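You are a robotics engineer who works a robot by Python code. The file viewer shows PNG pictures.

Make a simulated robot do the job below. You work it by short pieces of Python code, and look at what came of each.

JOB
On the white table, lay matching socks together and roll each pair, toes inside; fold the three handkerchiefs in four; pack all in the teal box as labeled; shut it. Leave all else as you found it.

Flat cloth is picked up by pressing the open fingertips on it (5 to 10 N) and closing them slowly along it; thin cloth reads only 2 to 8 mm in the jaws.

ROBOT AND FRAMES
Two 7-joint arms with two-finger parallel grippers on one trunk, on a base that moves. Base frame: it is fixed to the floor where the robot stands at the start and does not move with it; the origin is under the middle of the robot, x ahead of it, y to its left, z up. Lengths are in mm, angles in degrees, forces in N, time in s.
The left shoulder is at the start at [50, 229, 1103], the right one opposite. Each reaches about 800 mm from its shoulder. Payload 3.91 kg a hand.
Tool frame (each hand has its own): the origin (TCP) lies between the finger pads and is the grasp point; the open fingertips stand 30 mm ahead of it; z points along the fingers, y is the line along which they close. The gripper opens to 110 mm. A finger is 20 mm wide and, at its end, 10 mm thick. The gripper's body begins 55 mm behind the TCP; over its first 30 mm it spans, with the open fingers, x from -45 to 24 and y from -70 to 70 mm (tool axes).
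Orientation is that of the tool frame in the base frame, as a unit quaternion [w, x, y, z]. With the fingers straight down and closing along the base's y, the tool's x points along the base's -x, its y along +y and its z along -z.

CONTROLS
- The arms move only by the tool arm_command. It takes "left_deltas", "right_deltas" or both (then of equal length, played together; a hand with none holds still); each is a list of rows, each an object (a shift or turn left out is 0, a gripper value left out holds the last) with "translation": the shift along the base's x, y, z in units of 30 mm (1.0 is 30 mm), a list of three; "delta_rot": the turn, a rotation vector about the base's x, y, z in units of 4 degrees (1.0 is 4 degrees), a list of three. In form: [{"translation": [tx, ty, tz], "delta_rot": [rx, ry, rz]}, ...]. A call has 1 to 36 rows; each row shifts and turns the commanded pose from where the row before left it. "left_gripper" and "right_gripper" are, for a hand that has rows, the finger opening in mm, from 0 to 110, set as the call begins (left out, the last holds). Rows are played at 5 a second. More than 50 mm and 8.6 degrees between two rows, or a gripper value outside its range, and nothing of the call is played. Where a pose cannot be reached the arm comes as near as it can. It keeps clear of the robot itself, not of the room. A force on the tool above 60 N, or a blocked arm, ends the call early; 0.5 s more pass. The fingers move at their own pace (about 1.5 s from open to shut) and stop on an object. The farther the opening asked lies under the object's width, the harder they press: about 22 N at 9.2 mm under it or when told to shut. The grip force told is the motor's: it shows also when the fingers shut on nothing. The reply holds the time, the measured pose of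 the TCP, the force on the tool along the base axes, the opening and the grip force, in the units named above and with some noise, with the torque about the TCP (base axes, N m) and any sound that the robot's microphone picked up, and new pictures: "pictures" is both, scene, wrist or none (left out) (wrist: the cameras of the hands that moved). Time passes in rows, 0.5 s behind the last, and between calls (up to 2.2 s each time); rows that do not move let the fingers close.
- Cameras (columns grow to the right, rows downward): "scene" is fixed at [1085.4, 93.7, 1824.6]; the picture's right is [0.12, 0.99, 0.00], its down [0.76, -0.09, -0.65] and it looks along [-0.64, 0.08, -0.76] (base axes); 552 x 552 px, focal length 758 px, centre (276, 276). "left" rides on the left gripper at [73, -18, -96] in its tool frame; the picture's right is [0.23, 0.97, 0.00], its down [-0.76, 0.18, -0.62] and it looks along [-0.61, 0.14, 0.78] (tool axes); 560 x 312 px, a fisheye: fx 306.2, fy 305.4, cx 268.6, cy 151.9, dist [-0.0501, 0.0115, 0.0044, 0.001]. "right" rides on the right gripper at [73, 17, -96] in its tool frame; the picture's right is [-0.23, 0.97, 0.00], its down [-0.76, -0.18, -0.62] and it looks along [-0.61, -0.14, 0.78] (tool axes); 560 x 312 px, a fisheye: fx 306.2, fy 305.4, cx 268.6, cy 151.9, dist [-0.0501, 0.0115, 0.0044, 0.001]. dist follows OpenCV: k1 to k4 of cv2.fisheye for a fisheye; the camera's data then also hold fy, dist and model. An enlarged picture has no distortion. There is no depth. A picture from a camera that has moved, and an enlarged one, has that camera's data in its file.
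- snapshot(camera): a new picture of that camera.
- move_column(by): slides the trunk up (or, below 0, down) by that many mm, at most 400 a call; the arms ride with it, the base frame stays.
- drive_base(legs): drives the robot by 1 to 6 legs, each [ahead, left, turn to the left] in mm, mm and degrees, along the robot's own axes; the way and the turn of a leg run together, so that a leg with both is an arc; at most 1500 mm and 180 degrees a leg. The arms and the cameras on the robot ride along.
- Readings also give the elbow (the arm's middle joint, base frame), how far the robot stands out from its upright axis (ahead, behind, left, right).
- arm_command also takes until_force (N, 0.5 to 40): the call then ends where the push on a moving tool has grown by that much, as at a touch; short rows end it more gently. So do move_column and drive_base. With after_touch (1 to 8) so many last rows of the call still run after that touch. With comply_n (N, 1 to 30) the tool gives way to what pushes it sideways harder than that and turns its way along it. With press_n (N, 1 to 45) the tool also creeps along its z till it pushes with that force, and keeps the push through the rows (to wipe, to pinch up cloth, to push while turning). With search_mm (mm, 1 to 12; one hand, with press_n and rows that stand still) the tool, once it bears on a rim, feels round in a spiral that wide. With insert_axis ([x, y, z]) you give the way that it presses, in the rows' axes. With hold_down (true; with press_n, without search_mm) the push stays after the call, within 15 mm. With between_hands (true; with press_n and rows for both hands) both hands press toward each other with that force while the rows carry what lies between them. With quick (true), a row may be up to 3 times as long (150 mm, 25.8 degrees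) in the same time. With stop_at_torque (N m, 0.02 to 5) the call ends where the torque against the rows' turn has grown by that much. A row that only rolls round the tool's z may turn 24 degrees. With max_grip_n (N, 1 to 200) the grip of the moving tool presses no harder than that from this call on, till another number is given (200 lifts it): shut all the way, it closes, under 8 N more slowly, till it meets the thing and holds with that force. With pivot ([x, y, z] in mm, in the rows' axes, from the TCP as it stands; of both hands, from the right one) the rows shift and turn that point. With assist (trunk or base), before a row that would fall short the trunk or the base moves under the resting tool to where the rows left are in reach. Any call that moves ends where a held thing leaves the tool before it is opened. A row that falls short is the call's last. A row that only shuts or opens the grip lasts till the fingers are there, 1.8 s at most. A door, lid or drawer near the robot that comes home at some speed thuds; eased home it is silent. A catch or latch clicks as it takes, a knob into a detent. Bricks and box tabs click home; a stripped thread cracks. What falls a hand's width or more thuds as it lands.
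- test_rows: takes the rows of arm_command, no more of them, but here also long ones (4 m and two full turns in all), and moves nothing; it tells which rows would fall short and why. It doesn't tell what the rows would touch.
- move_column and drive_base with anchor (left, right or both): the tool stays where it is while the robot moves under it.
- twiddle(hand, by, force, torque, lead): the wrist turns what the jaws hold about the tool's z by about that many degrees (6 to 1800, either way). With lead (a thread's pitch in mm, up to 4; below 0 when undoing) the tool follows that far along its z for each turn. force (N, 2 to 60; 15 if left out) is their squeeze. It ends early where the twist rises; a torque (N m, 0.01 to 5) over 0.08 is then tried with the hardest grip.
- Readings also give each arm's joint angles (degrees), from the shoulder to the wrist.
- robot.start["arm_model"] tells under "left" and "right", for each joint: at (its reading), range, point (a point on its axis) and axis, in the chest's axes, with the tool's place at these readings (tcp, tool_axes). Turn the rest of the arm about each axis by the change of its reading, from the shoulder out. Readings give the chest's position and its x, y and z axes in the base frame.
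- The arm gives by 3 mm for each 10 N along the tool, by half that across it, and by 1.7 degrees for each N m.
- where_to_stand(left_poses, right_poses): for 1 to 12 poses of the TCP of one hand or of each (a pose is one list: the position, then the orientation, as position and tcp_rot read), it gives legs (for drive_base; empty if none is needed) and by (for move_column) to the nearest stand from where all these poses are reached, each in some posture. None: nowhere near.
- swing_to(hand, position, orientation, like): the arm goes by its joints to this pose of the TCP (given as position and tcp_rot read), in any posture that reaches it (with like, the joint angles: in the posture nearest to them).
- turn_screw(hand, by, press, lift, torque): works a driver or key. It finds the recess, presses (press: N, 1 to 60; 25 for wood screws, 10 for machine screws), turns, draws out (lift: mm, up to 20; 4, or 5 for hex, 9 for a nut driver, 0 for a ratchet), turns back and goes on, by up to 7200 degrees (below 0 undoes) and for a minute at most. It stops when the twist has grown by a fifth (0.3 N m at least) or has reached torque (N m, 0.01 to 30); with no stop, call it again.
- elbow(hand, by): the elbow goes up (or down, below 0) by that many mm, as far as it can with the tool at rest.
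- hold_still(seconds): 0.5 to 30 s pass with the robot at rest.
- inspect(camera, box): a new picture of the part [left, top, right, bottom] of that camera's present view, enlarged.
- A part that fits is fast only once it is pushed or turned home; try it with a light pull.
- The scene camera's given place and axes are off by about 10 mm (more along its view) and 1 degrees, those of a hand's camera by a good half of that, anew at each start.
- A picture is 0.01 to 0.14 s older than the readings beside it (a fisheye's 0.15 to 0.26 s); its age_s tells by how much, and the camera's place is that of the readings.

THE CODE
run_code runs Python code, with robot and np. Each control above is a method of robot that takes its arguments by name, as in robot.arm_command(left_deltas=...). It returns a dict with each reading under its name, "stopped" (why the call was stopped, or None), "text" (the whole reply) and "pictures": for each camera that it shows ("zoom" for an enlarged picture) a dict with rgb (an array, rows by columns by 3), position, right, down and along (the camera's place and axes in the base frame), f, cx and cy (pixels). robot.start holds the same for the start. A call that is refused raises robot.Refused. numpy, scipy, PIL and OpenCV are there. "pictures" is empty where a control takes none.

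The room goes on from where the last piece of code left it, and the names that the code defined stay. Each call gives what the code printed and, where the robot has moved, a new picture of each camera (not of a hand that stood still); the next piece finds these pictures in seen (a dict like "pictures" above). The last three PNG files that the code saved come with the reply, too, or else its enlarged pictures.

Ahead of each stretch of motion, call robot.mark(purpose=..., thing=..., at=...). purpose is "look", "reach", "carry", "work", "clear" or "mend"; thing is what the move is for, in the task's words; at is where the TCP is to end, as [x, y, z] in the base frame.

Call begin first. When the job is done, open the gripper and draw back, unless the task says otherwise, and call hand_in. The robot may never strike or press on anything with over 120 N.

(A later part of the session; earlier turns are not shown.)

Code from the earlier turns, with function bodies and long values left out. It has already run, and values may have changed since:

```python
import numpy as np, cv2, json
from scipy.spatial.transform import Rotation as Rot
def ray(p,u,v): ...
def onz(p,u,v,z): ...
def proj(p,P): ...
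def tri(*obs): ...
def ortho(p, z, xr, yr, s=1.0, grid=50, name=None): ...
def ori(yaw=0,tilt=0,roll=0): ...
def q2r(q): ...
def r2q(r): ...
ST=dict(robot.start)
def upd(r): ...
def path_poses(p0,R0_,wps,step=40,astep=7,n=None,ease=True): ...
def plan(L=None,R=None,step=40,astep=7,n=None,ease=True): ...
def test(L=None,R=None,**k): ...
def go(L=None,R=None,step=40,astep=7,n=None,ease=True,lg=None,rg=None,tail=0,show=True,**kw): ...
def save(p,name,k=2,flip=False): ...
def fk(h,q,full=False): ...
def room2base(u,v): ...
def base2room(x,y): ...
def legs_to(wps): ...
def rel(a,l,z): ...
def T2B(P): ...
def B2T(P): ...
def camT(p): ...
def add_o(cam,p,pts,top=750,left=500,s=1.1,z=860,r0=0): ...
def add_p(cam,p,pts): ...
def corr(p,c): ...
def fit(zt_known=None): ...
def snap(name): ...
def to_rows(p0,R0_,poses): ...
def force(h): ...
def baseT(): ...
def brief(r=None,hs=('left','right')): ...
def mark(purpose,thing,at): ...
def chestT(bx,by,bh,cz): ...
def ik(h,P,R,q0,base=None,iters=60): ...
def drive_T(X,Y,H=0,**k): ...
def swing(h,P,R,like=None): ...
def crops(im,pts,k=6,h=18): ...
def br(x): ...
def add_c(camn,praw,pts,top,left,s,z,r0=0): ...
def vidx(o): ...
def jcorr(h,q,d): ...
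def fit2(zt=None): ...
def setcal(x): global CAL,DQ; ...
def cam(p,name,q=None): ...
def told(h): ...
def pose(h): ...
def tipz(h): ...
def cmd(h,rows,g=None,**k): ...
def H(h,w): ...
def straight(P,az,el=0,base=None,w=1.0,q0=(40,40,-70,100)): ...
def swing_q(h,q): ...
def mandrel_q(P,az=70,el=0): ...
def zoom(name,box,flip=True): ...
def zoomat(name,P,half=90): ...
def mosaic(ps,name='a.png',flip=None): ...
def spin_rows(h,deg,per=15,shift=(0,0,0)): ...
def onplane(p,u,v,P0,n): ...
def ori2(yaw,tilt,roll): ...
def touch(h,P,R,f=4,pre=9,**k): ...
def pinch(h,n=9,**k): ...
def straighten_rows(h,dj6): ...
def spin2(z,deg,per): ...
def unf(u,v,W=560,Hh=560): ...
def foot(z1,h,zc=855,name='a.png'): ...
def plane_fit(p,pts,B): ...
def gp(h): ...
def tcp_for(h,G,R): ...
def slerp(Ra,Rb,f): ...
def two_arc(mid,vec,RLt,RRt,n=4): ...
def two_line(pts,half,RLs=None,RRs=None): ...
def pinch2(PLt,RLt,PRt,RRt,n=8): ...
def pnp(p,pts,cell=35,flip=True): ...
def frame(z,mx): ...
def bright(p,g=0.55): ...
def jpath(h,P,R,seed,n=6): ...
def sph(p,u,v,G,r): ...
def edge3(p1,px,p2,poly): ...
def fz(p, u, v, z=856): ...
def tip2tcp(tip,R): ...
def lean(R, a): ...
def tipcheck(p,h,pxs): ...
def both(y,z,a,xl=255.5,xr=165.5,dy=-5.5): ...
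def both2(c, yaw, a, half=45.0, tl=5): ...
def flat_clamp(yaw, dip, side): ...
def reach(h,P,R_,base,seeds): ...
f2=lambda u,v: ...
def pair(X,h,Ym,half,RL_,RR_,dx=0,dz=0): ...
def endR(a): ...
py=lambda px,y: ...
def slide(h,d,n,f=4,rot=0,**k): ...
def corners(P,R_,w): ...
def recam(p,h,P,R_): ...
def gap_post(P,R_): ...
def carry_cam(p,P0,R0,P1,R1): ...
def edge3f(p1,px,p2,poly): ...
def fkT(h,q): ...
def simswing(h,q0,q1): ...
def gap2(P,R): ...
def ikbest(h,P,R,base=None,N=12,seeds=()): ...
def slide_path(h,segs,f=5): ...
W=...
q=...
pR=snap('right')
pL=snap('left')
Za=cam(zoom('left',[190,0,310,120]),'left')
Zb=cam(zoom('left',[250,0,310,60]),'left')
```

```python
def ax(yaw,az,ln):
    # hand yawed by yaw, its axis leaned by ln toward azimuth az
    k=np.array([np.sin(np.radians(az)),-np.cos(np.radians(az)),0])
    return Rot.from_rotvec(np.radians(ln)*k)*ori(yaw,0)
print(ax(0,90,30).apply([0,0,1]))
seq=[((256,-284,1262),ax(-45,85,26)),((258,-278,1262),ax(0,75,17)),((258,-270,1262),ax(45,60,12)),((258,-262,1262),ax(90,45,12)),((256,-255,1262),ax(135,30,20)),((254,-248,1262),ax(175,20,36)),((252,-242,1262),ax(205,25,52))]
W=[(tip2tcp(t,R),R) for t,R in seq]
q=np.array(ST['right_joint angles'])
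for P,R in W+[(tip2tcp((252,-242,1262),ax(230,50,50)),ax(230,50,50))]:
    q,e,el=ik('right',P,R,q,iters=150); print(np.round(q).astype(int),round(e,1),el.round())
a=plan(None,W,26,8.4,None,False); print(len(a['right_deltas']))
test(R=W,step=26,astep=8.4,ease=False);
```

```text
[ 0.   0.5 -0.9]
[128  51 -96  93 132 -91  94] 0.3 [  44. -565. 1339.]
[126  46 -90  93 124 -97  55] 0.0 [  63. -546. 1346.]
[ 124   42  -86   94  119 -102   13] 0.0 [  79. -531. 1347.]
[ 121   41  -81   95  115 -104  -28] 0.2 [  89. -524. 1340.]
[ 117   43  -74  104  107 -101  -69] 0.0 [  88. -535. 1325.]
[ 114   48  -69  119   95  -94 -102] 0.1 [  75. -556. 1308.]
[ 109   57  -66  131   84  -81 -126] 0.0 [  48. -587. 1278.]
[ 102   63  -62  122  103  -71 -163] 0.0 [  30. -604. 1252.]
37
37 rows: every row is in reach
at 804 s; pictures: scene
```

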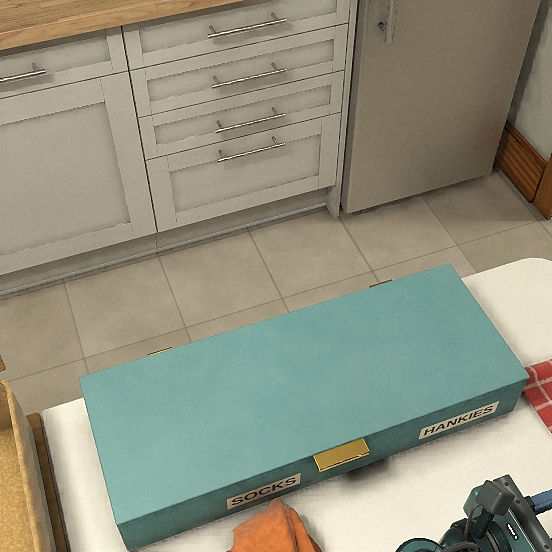

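```python
mark('mend','blue handkerchief',W[-1][0])
go(R=W,step=26,astep=8.4,ease=False,tail=4)
pR=snap('right'); pL=snap('left'); save(pR,'a.png',flip=True); save(pL,'b.png',flip=True)
Za=cam(zoom('left',[170,0,370,200]),'left'); Zb=cam(zoom('right',[170,0,370,200]),'right'); mosaic([Za,Zb],'c.png')
```

```text
right [ 228.3 -251.5 1281.7] ytr [-155.4  -52.4   -2.2] F [ 1.5 -0.4 -1. ] w 1.7 g 22.5 elb [  42. -592. 1281.] j [ 110   58  -68  132   85  -79 -127]
t 813.5 base [-172.  -107.7   -0.1] chest z 1211.0 stopped None
at 815 s; pictures: scene, right, a.png, b.png, c.png
```

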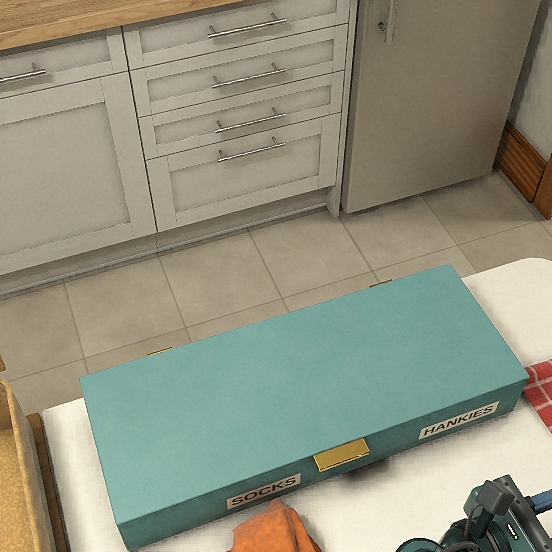

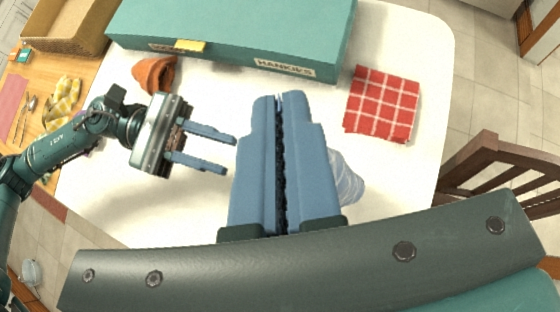

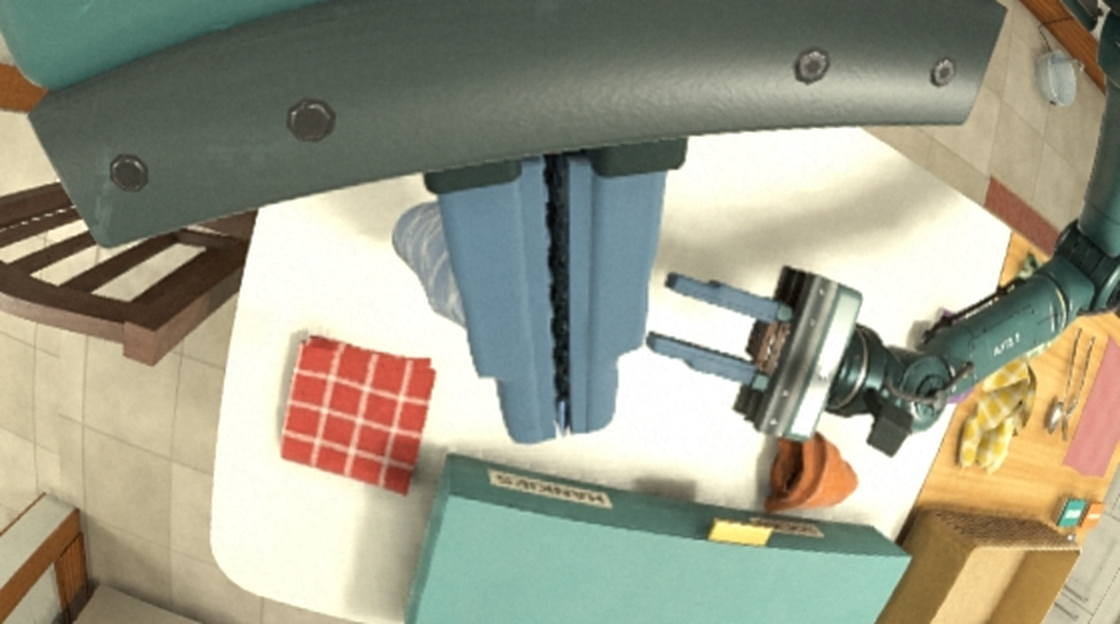

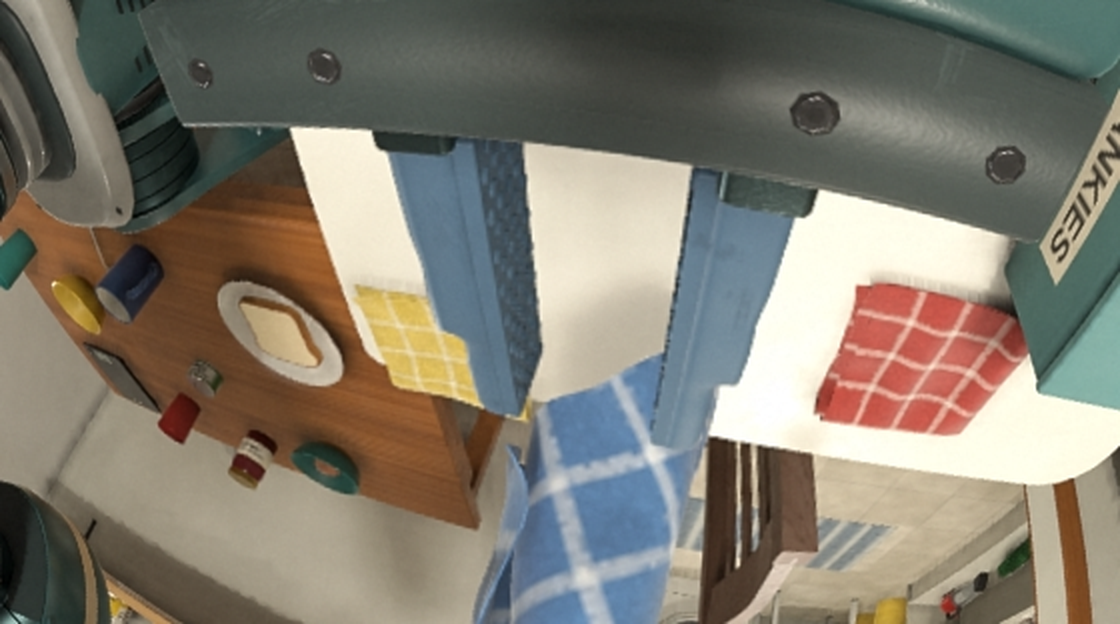

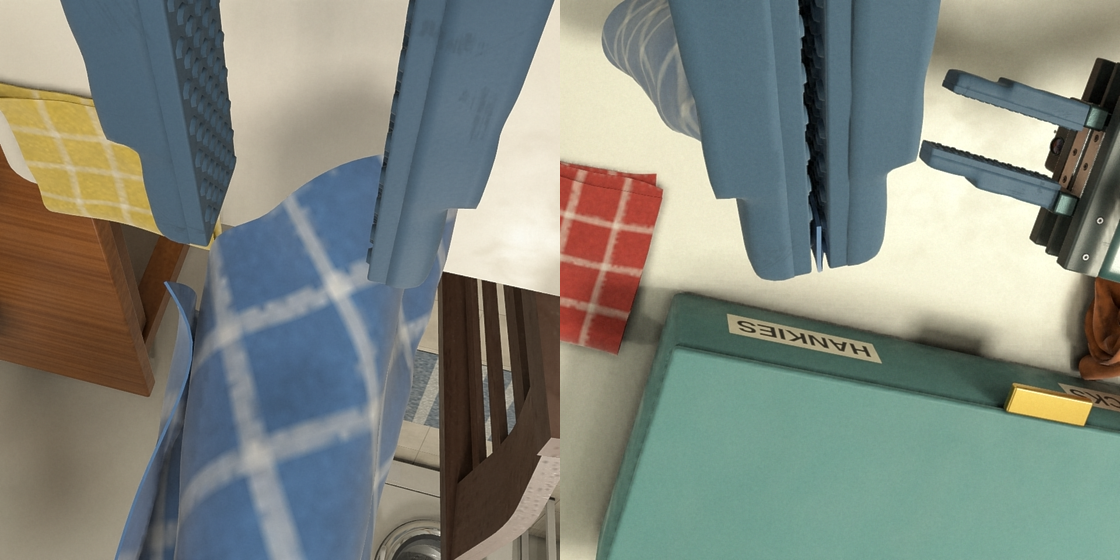

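```python
Z0=cam(zoom('left',[260,10,360,110]),'left'); mosaic([Z0],'a.png')
o,d=ray(Za,*unf(165,282))
for z in (1005,1015,1025,1035): print((o+d*(z-o[2])/d[2]).round())
print(gp('right'))
```

```text
[ 189. -251. 1005.]
[ 195. -231. 1015.]
[ 201. -211. 1025.]
[ 207. -191. 1035.]
[ 243.7 -243.4 1268.3]
at 815 s; pictures: a.png
```

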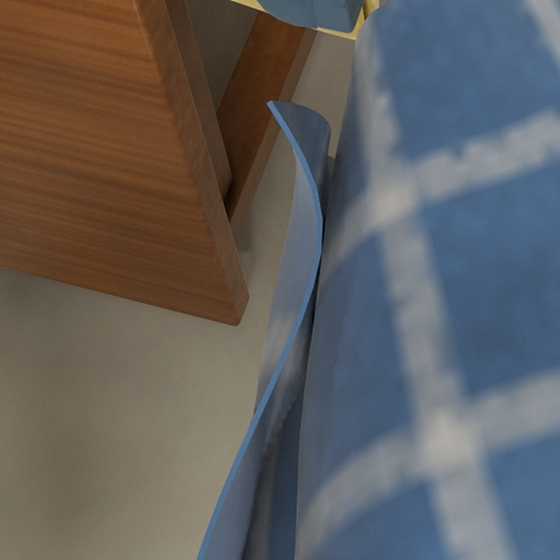

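```python
Rl=ori(108,-84); W=[(np.array([180,-132,1036.]),Rl)]
r=test(L=W,step=16,astep=5)
if 'every row' in r['text']:
    mark('reach','blue handkerchief',W[-1][0])
    go(W,step=16,astep=5,lg=22,tail=2)
    Z1=zoomat('left',[199,-217,1025],60); pL=snap('left'); save(pL,'b.png',flip=True); mosaic([Z0,Z1],'a.png')
```

```text
6 rows: every row is in reach
left [ 180.7 -133.  1036. ] ytr [105.6 -84.2  -2.4] F [-0.3  0.8 -0.7] w 22.5 g 0.1 elb [  77.  336. 1113.] j [ 64  48 -98 129 -45 -12 -75]
t 817.0 base [-172.  -107.7   -0.1] chest z 1211.0 stopped None
at 817 s; pictures: scene, left, b.png, a.png
```

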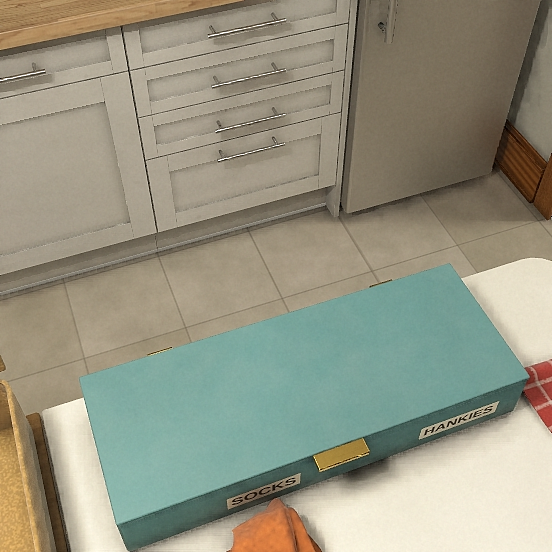

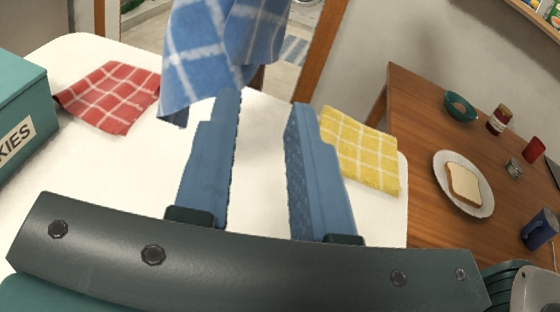

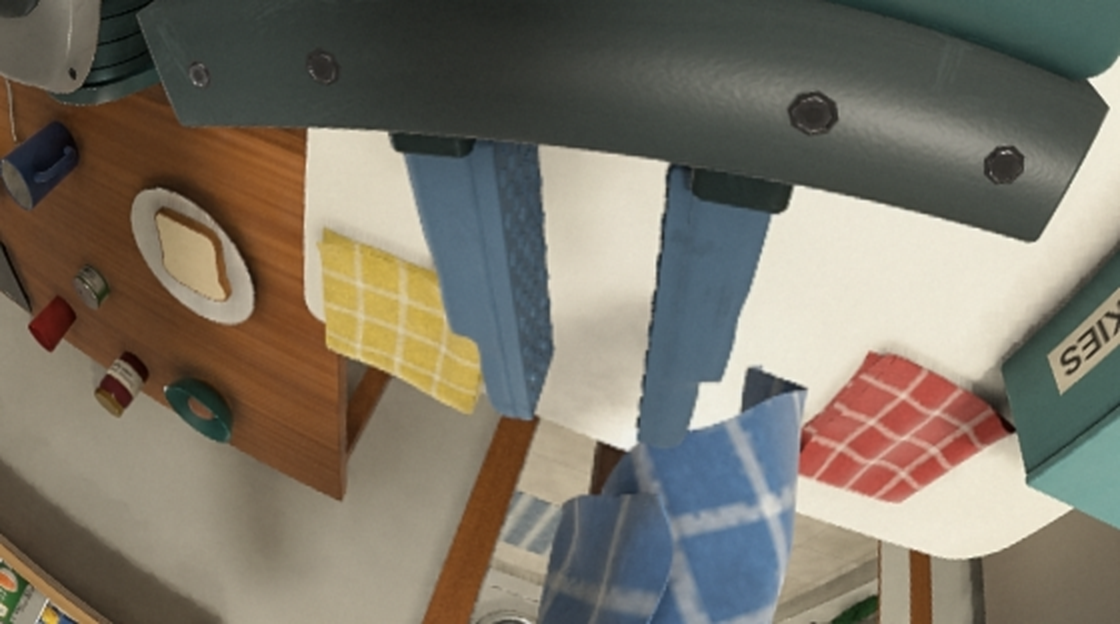

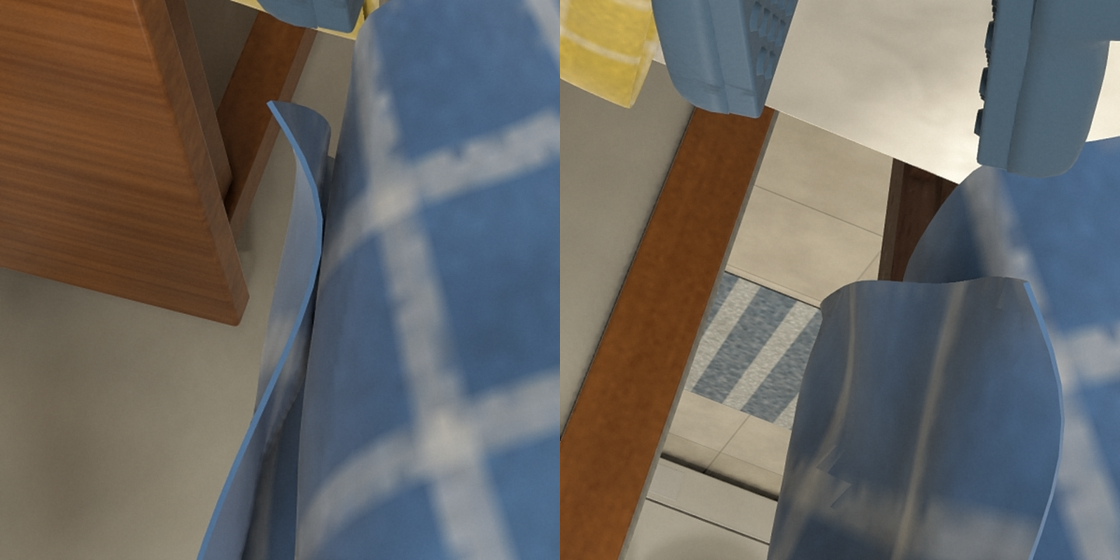

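```python
brief()
C,e=tri((Z0,*unf(268,103)),(Z1,*unf(465,283))); print(C,e)
up0=[(268,103),(290,135),(308,170),(320,210),(320,260),(310,310),(290,360),(262,410),(235,470),(200,555)]
up1=[(465,283),(480,315),(492,350),(500,400),(498,450),(490,500),(477,555)]
lo0=[(268,103),(285,101),(303,106),(320,114),(330,127)]
lo1=[(465,281),(440,277),(400,282),(360,284),(330,281),(298,281),(275,292),(260,308)]
for u in up1[1:5]: print('up',u,edge3(Z1,u,Z0,up0))
for u in lo1[1:6]: print('lo',u,edge3(Z1,u,Z0,lo0))
print('dist to right grip',np.linalg.norm(C-gp('right')))
```

```text
left [ 180.7 -133.  1036. ] ytr [105.6 -84.2  -2.4] F [-0.3  0.8 -0.7] w 22.5 g 0.1 elb [  77.  336. 1113.] j [ 64  48 -98 129 -45 -12 -75]
right [ 228.3 -251.5 1281.7] ytr [-155.5  -52.3   -2.1] F [ 1.6 -0.5 -1. ] w 1.7 g 21.9 elb [  42. -592. 1281.] j [ 110   58  -68  132   85  -79 -127]
t 817.0 base [-172.  -107.7   -0.1] chest z 1211.0 stopped None
[ 212.7 -171.5 1044.7] [0.1, 0.1]
up (480, 315) (0.0, array([ 216., -173., 1047.]), array([285., 128.]))
up (492, 350) (0.0, array([ 218., -175., 1049.]), array([302., 159.]))
up (500, 400) (0.0, array([ 221., -178., 1053.]), array([318., 204.]))
up (498, 450) (0.0, array([ 223., -180., 1058.]), array([320., 249.]))
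lo (440, 277) (0.0, array([ 211., -177., 1042.]), array([269., 103.]))
lo (400, 282) (0.0, array([ 214., -200., 1032.]), array([327., 123.]))
lo (360, 284) (0.7, array([ 211., -212., 1027.]), array([329., 126.]))
lo (330, 281) (1.1, array([ 209., -222., 1022.]), array([329., 126.]))
lo (298, 281) (1.8, array([ 206., -234., 1018.]), array([330., 127.]))
dist to right grip 236.88791642830125
at 817 s; pictures: none, as the robot has not moved
```

```python
print('flute',tri((Z0,*unf(388,205)),(Z1,*unf(522,372))))
zt=np.array([0.03,-0.92,-0.39]); xt=np.array([0.42,-0.33,0.84])
Rc=frame(zt,-xt); Pc=C-Rc.apply([-8,0,12])
for Q in ([216,-173,1047],[221,-178,1053],[223,-180,1058],[211,-177,1042],[214,-200,1032]): print(Rc.inv().apply(np.array(Q)-Pc).round(1))
print(Rc.as_matrix().round(2),Pc.round(1))
Ppre=Pc-Rc.apply([0,0,38])
P,R=pose('left')
W=[((P+Ppre)/2+[0,8,0],slerp(R,Rc,0.5)),(Ppre,Rc)]
q=np.array(ST['left_joint angles'])
for P_,R_ in W+[(Pc,Rc)]:
    q,e,el=ik('left',P_,R_,q,iters=150); print(np.round(q).astype(int),round(e,1),el.round())
r=test(L=W+[(Pc,Rc)],step=12,astep=5)
if 'every row' in r['text']:
    mark('reach','blue handkerchief',Pc)
    go(W,step=12,astep=5,lg=18,tail=2)
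    Z2=zoomat('left',C,55); pL=snap('left'); save(pL,'b.png',flip=True); mosaic([Z2],'a.png')
```

```text
flute (array([ 227.7, -187.9, 1045.5]), [1.4, 1.4])
[-4.2 -1.8 12.6]
[ 4.7 -3.1 15. ]
[10.4 -2.7 14.9]
[-9.1  1.6 18.1]
[-8.4 -0.6 43.2]
[[ 0.4 -0.9  0. ]
 [-0.3 -0.2 -0.9]
 [ 0.8  0.4 -0.4]] [ 215.7 -163.2 1056.1]
[  86   48 -109  127  -25   -2  -69] 0.0 [  99.  338. 1189.]
[ 102   41 -117  119  -13   12  -59] 0.0 [ 119.  313. 1253.]
[  99   35 -116  116  -12    8  -59] 0.0 [ 142.  282. 1243.]
12 rows: every row is in reach
left [ 214.4 -129.6 1073.3] ytr [142.8 -57.5  46.2] F [ 0.3  0.7 -0.4] w 18.5 g 0.1 elb [ 118.  313. 1243.] j [ 100   42 -114  118  -18   13  -54]
t 819.4 base [-172.  -107.7   -0.1] chest z 1211.0 stopped None
at 819 s; pictures: scene, left, b.png, a.png
```

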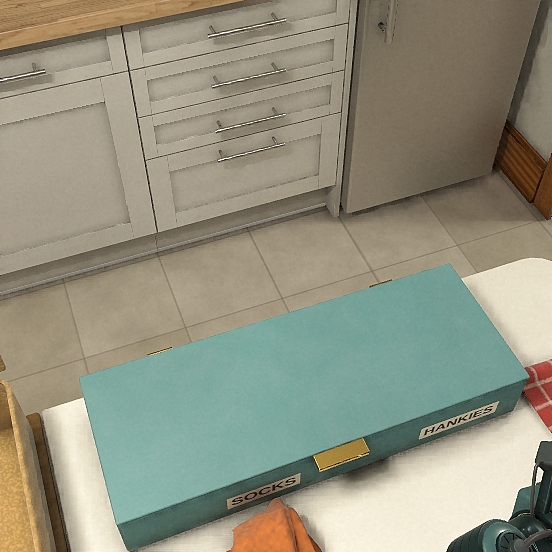

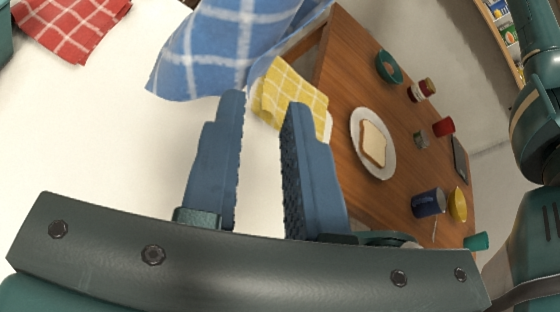

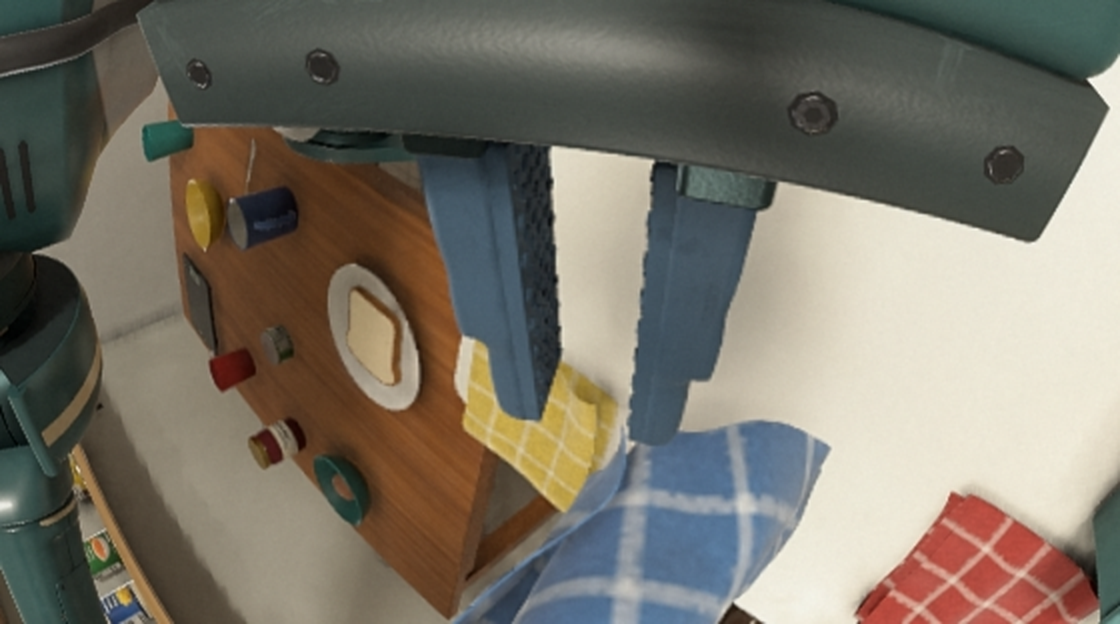

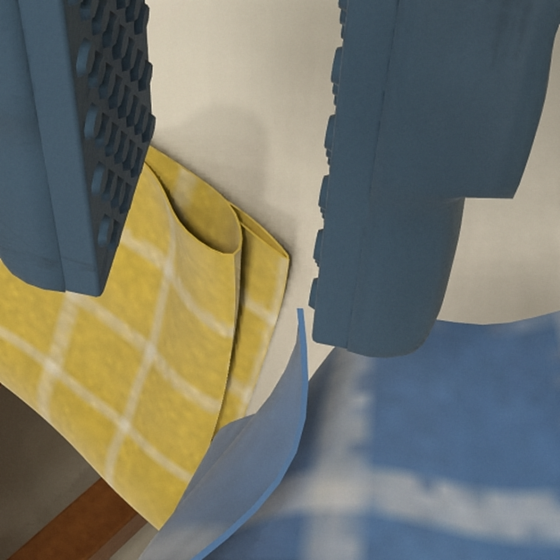

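```python
C2,e=tri((Z0,*unf(268,103)),(Z1,*unf(465,283)),(Z2,*unf(299,310))); print(C2,e)
C3,e=tri((Z1,*unf(465,283)),(Z2,*unf(299,310))); print(C3,e)
P,R=pose('left'); print('tool frame now',R.inv().apply(C2-P).round(1),R.inv().apply(C3-P).round(1))
up2=[(299,310),(304,360),(303,410),(292,455),(265,497),(235,527),(200,558)]
for u in up1[1:5]:
    r_=edge3(Z1,u,Z2,up2); print(r_,R.inv().apply(r_[1]-P).round(1))
# finger reference: inner front corners as the camera sees them
for u,y in (((313,341),-9.2),((103,295),9.2)):
    o,d=ray(Z2,*unf(*u)); ol,dl=R.inv().apply(o-P),R.inv().apply(d); print('tip',(ol+dl*(30-ol[2])/dl[2]).round(1))
```

```text
[ 214.2 -176.4 1042.3] [2.9, 0.5, 2.9]
[ 215.9 -180.2 1039.4] [0.2, 0.2]
tool frame now [-11.1  -3.3  54.9] [-11.5  -5.3  59.6]
(0.0, array([ 219., -182., 1042.]), array([302., 344.])) [-7.4 -6.7 60.4]
(0.0, array([ 222., -183., 1045.]), array([304., 378.])) [-3.3 -8.1 60.3]
(0.0, array([ 225., -186., 1050.]), array([298., 431.])) [ 3.2 -8.3 61.3]
(0.1, array([ 226., -188., 1055.]), array([279., 475.])) [ 8.5 -6.9 61.3]
tip [ 7.3 -9.2 30. ]
tip [ 7.1 11.4 30. ]
at 819 s; pictures: none, as the robot has not moved
```

```python
Pg=P+R.apply([-3,-4.5,43])
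go([(P+R.apply([-3,-4.5,14]),R),(Pg,R)],step=9,tail=1)
Z3=zoomat('left',Pg+R.apply([0,0,20]),55); mosaic([Z2,Z3],'a.png')
```

```text
left [ 219.  -168.4 1052.8] ytr [142.9 -57.5  46.2] F [ 0.2  0.6 -0.3] w 18.5 g 0.1 elb [ 143.  278. 1228.] j [  95   34 -113  114  -19    9  -54]
t 821.2 base [-172.  -107.7   -0.1] chest z 1211.0 stopped None
at 821 s; pictures: scene, left, a.png
```

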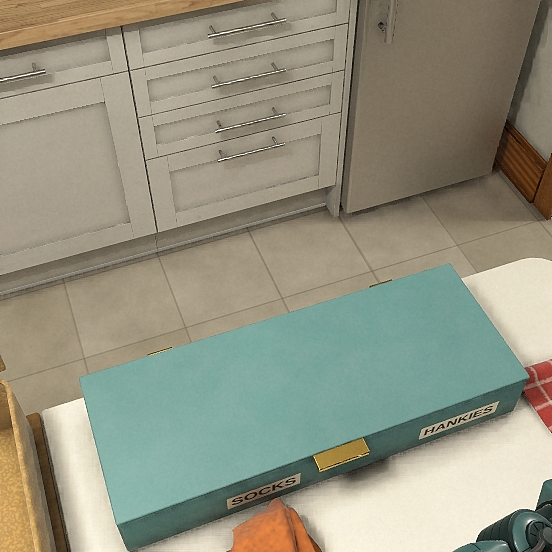

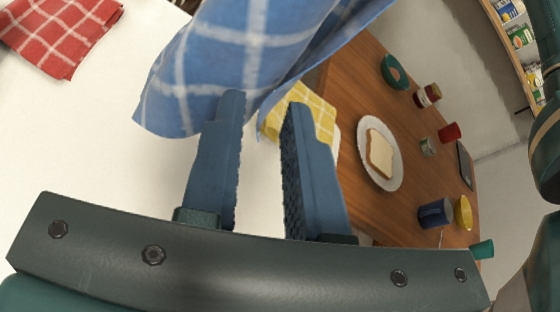

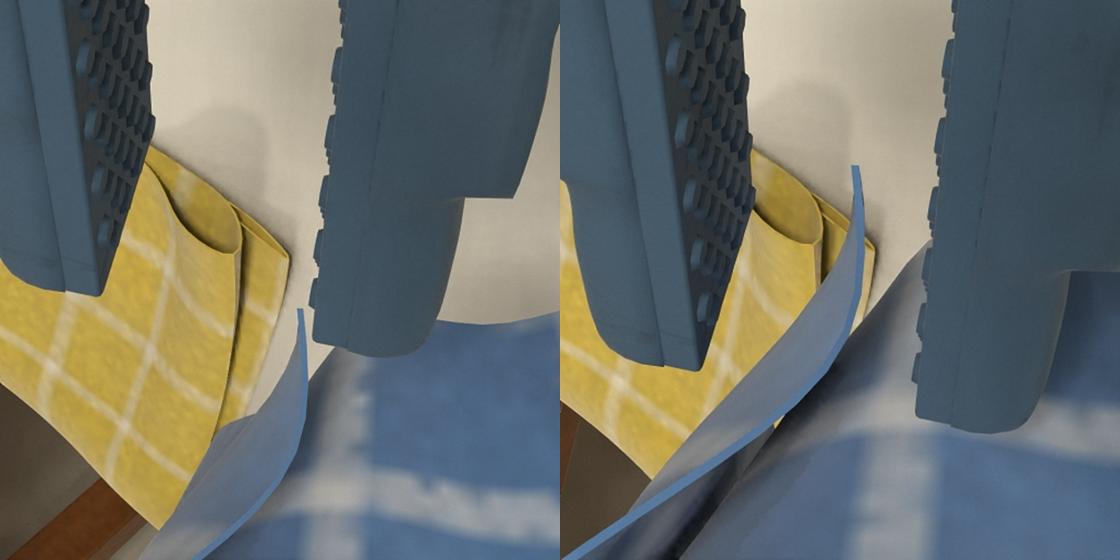

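```python
P,R=pose('left')
for obs in (((Z2,*unf(299,310)),(Z3,*unf(296,166))),((Z1,*unf(465,283)),(Z3,*unf(296,166))),((Z0,*unf(268,103)),(Z3,*unf(296,166)))):
    Cx,e=tri(*obs); print(Cx,e,R.inv().apply(Cx-P).round(1))
o,d=ray(Z3,*unf(296,166)); ol,dl=R.inv().apply(o-P),R.inv().apply(d)
for z in (5,12,20,30,40): print((ol+dl*(z-ol[2])/dl[2]).round(1))
Zr=zoomat('right',P+R.apply([0,0,20]),40); mosaic([Zr],'a.png')
```

```text
[ 217.1 -176.5 1043.3] [0.3, 0.3] [-6.2 -0.5 11. ]
[ 215.4 -179.2 1040.1] [0.0, 0.0] [-8.7  0.3 14.7]
[ 212.7 -179.5 1040.1] [2.5, 2.5] [-9.8  2.8 14.9]
[-1.6 -1.1  5. ]
[-6.7 -0.1 12. ]
[-12.6   1.1  20. ]
[-19.9   2.5  30. ]
[-27.3   3.9  40. ]
at 821 s; pictures: a.png
```

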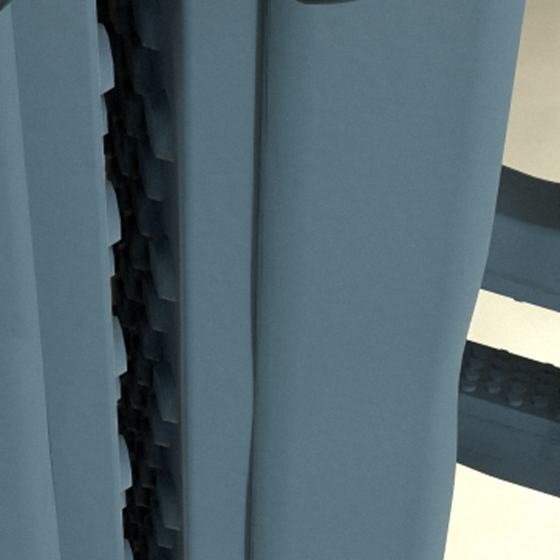

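```python
cmd('left',[{}]*3,g=0); brief()
Z4=zoomat('left',P+R.apply([0,0,20]),55); mosaic([Z4],'a.png')
print(gp('left'),gp('right'),np.linalg.norm(gp('left')-gp('right')))
RLl=ori(90,0); RRl=ori(90,0)
Lw,Rw=two_arc((185,-340,1172),(0,226,0),RLl,RRl,n=6)
qL=np.array(ST['left_joint angles']); qR=np.array(ST['right_joint angles'])
seq=list(zip(Lw,Rw))+[pair(X,h,-343,117,RLl,RRl) for X,h in ((178,252),(285,191),(388,112))]+[pair(289,69,-343,117,ori(90,0,-21),ori(90,0,-21)),pair(232,20,-343,117,ori(90,0,-28),ori(90,0,-28))]
for a,b in seq:
    qL,e1,el=ik('left',a[0],a[1],qL,iters=150); qR,e2,er=ik('right',b[0],b[1],qR,iters=150)
    print(a[0].round(),np.round(qL).astype(int),round(e1,1),'|',b[0].round(),np.round(qR).astype(int),round(e2,1))
r=test(L=Lw,R=Rw,step=26,astep=7)
```

```text
left [ 218.7 -167.8 1052.8] ytr [142.5 -57.5  45.9] F [ 0.2  0.7 -0.3] w 1.7 g 22.1 elb [ 143.  278. 1230.] j [  96   34 -114  114  -19    9  -54]
right [ 228.3 -251.5 1281.7] ytr [-155.5  -52.3   -2.1] F [ 1.4 -0.6 -1.1] w 1.7 g 21.7 elb [  42. -592. 1281.] j [ 110   58  -68  132   85  -79 -127]
t 822.3 base [-172.  -107.7   -0.1] chest z 1211.0 stopped None
[ 219.3 -188.2 1044.6] [ 243.8 -243.5 1268.2] 231.69447097118538
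[ 213. -171. 1067.] [ 113   27 -124  114  -17   11  -47] 0.0 | [ 220. -289. 1279.] [ 114   60  -68  131   89  -88 -111] 0.1
[ 207. -172. 1086.] [ 126   18 -129  113  -15   18  -41] 0.0 | [ 212. -328. 1270.] [116  62 -69 129  93 -97 -96] 0.1
[ 202. -176. 1112.] [ 137   10 -131  109  -14   29  -36] 0.3 | [ 205. -367. 1253.] [ 116   65  -72  126   97 -104  -83] 0.1
[ 197. -186. 1142.] [ 144    2 -130  102  -14   42  -33] 0.2 | [ 198. -401. 1233.] [ 116   68  -76  122  100 -109  -71] 0.1
[ 191. -203. 1170.] [ 149   -6 -128   92  -14   57  -31] 0.1 | [ 191. -429. 1212.] [ 115   71  -80  118  104 -112  -58] 0.1
[ 185. -227. 1194.] [ 151  -16 -126   79  -16   71  -31] 0.1 | [ 185. -453. 1194.] [ 114   73  -84  113  109 -114  -46] 0.1
[ 178. -226. 1129.] [ 147  -18 -128   87  -18   61  -28] 0.1 | [ 178. -460. 1129.] [  97   79  -76  119  102 -107  -48] 0.2
[ 285. -226. 1068.] [ 127  -22 -137   65  -25   65  -36] 0.0 | [ 285. -460. 1068.] [ 89  65 -80  99  91 -99 -56] 0.0
[ 388. -226.  989.] [ 86 -23 -90  14 -92  87 -49] 59.5 | [ 388. -460.  989.] [ 82  47 -83  69  84 -90 -69] 0.0
[ 281. -226.  945.] [  87   -7 -103   81 -113   77    3] 0.0 | [ 281. -460.  945.] [ 70  75 -85 113  65 -64 -46] 0.2
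[ 222. -226.  894.] [  83   -9 -111   91 -126   79   21] 0.0 | [ 222. -460.  894.] [ 60  83 -90 124  43 -50 -31] 0.0
21 rows: every row is in reach
at 822 s; pictures: scene, left, a.png
```

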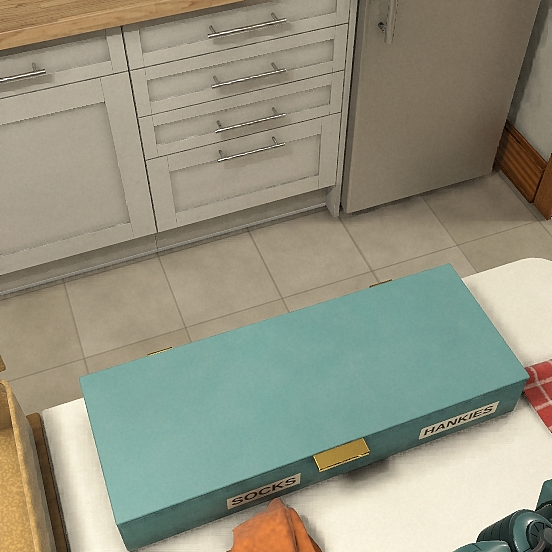

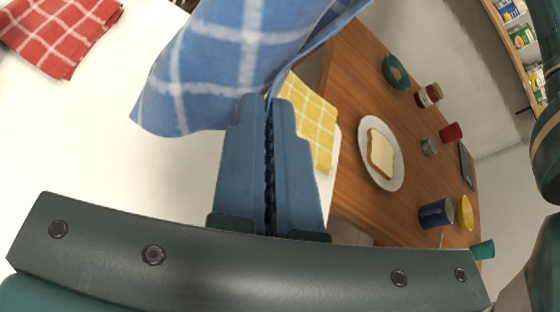

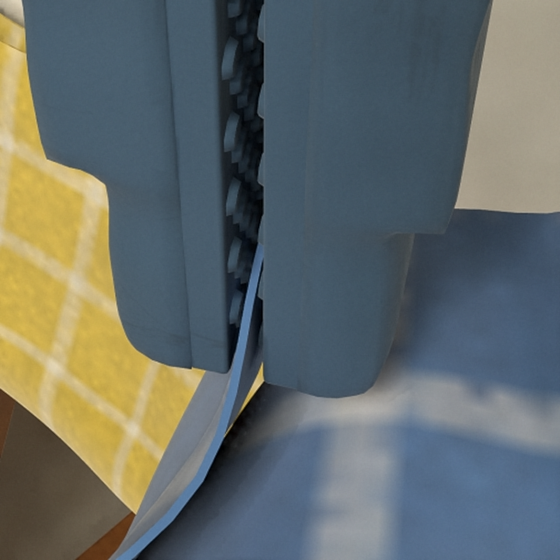

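```python
RLl=ori(90,-12); RRl=ori(90,4)
Lw,Rw=two_arc((180,-340,1165),(0,228,0),RLl,RRl,n=6)
# keep the hanging tip above the table in mid-arc
Lw=[(P_+[0,0,18*np.sin(np.pi*(i+1)/6)],R_) for i,(P_,R_) in enumerate(Lw)]; Rw=[(P_+[0,0,18*np.sin(np.pi*(i+1)/6)],R_) for i,(P_,R_) in enumerate(Rw)]
r=test(L=Lw,R=Rw,step=26,astep=7)
if 'every row' in r['text']:
    mark('carry','blue handkerchief',Rw[-1][0])
    go(Lw,Rw,step=26,astep=7,tail=3)
    print(gp('left'),gp('right'),np.linalg.norm(gp('left')-gp('right')))
    Za=cam(zoom('left',[170,0,370,200]),'left'); Zb=cam(zoom('right',[170,0,370,200]),'right'); mosaic([Za,Zb],'a.png')
```

```text
22 rows: every row is in reach
left [ 175.3 -225.6 1189. ] ytr [ 89.9 -12.3   0.9] F [0.5 0.8 0.1] w 1.7 g 21.8 elb [  39.   62. 1470.] j [ 150   -8 -124   90  -16   58  -31]
right [ 182.  -456.5 1183.2] ytr [89.8  5.7 -0.7] F [-0.  -0.1  0.1] w 1.7 g 21.9 elb [ -38. -636. 1243.] j [ 108   77  -79  114  110 -111  -48]
t 827.4 base [-172.  -107.7   -0.1] chest z 1211.5 stopped None
[ 175.  -230.3 1167.5] [ 182.2 -454.3 1161.3] 224.2151171282605
at 828 s; pictures: scene, right, left, a.png
```

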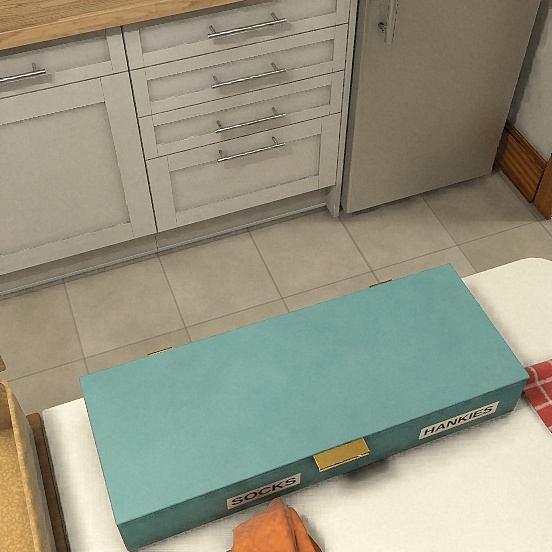

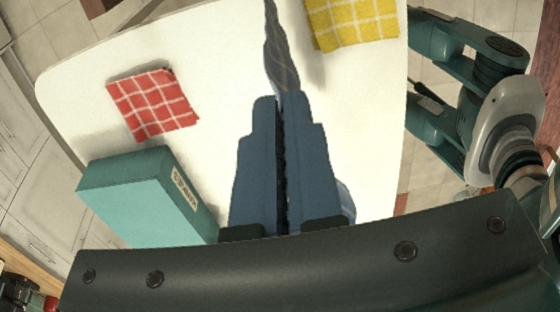

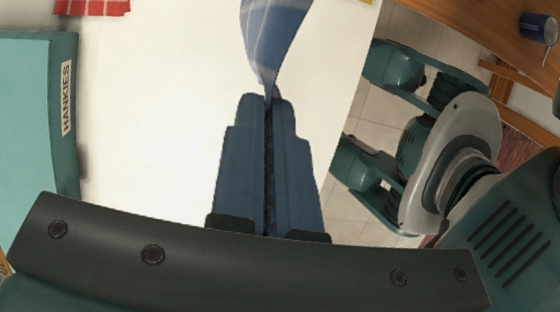

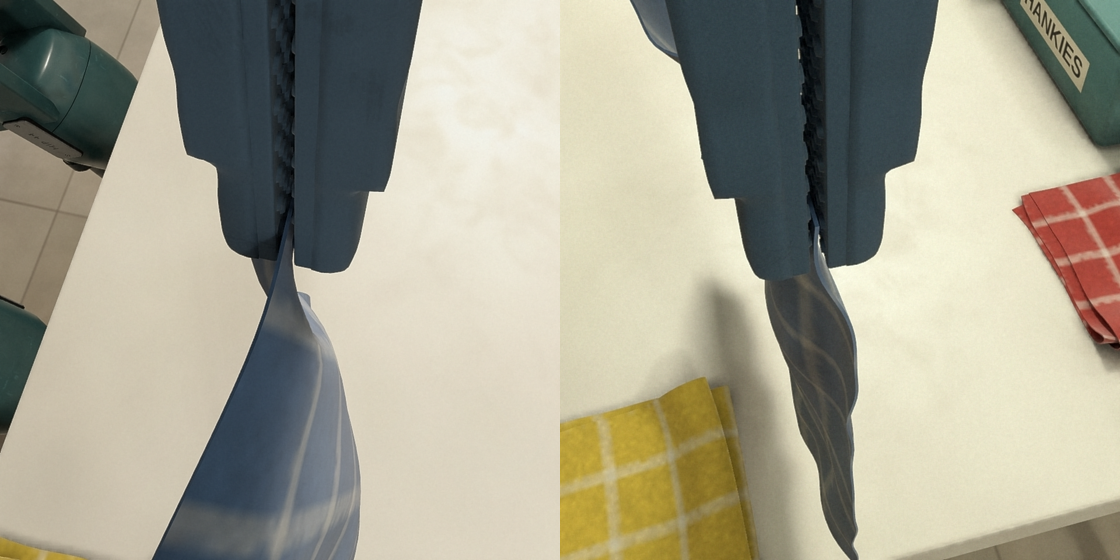

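```python
RLl=ori(90,-10); RRl=ori(90,0)
a,b=pair(176,284,-340,116,RLl,RRl)
mark('work','blue handkerchief',b[0])
go([a],[b],step=12,astep=4,tail=1,show=False)
print(gp('left'),gp('right'),np.linalg.norm(gp('left')-gp('right')),force('left'),force('right'))
P,R=pose('left')
r=go(L=[(P+[0,14,0],R)],step=2,ease=False,until_force=1.6,show=False); brief()
print(gp('left'),gp('right'),np.linalg.norm(gp('left')-gp('right')))
Za=cam(zoom('left',[170,0,370,200]),'left'); Zb=cam(zoom('right',[170,0,370,200]),'right'); mosaic([Za,Zb],'a.png')
```

```text
[ 176.7 -224.  1138.7] [ 176.1 -455.7 1138.9] 231.72633833761938 [0.5 1.  0.3] [-0.3 -0.2  0. ]
left [ 176.  -206.8 1160.3] ytr [ 89.8 -10.2   0.1] F [ 0.5 -0.   0.2] w 1.7 g 22.0 elb [  51.   72. 1464.] j [ 147   -6 -124   95  -22   55  -28]
right [ 176.1 -455.8 1161.1] ytr [89.9  0.1  0.3] F [-0.3  0.4  0. ] w 1.7 g 22.0 elb [ -36. -635. 1240.] j [ 106   76  -80  118  106 -112  -46]
t 831.2 base [-172.  -107.7   -0.1] chest z 1211.3 stopped None
[ 175.9 -210.7 1138.7] [ 176.  -455.8 1139.1] 245.03267446609303
at 832 s; pictures: scene, right, left, a.png
```

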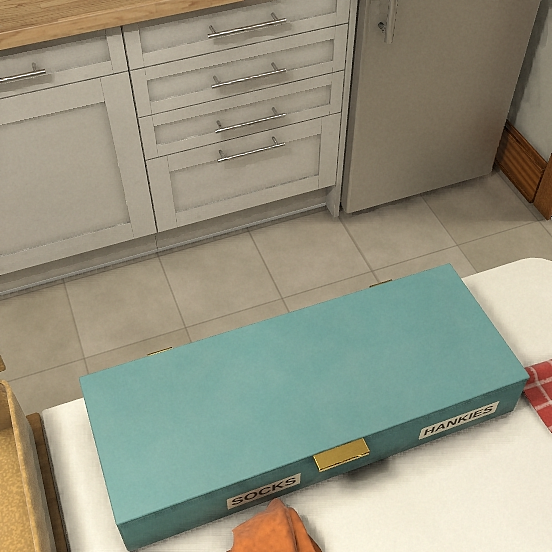

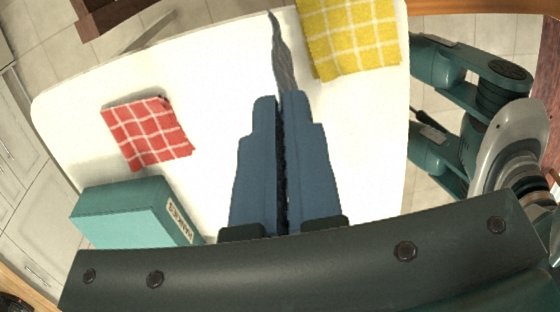

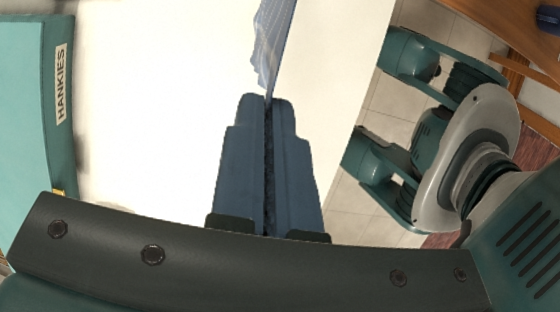

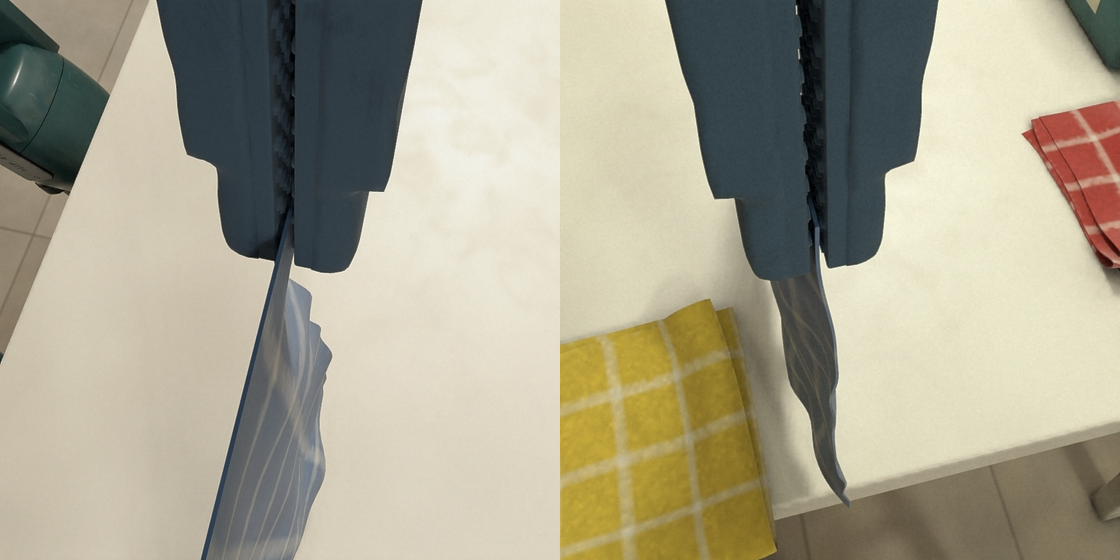

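```python
path=[(177,254,-10,0),(216,234,-11,-2),(280,191,-12,-6),(344,145,-14,-10),(385,114,-15,-12)]
LL=[];RR=[]
for X,h,t,rl in path:
    a,b=pair(X,h,-342,122,ori(90,t,rl),ori(90,0,rl*0.6)); LL.append(a); RR.append(b)
r=test(L=LL,R=RR,step=18,astep=4)
corners(*LL[-1],2); print(gap2(*RR[-1]))
if 'every row' in r['text']:
    mark('work','blue handkerchief',RR[-1][0])
    go(LL,RR,step=18,astep=4,tail=1)
    pR=snap('right'); pL=snap('left')
    save(pR,'a.png',flip=True); save(pL,'b.png',flip=True); print(gp('left'),gp('right'))
```

```text
19 rows: every row is in reach
tip lowest [ 376. -213.  957.] X [376. 397.] Y [-232. -212.]
body lowest [ 301. -161. 1016.] X [301. 437.] Y [-227. -153.]
cam lowest [ 321. -246. 1065.] X [310. 375.] Y [-293. -231.]
45.02141977907871
left [ 382.4 -212.7  987.7] ytr [ 90.8 -14.8 -12.2] F [ 0.2 -3.9 -0.2] w 1.7 g 22.3 elb [ 174.   59. 1273.] j [ 104   -8 -125   60  -62   49  -29]
right [ 383.5 -464.3  990.1] ytr [90.   0.  -7.1] F [0.  4.6 0. ] w 1.7 g 22.0 elb [  81. -572. 1200.] j [ 87  52 -92  78  86 -80 -65]
t 836.0 base [-172.  -107.7   -0.1] chest z 1210.8 stopped None
[ 387.2 -218.1  966.9] [ 386.2 -464.3  968.3]
at 836 s; pictures: scene, right, left, a.png, b.png
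```

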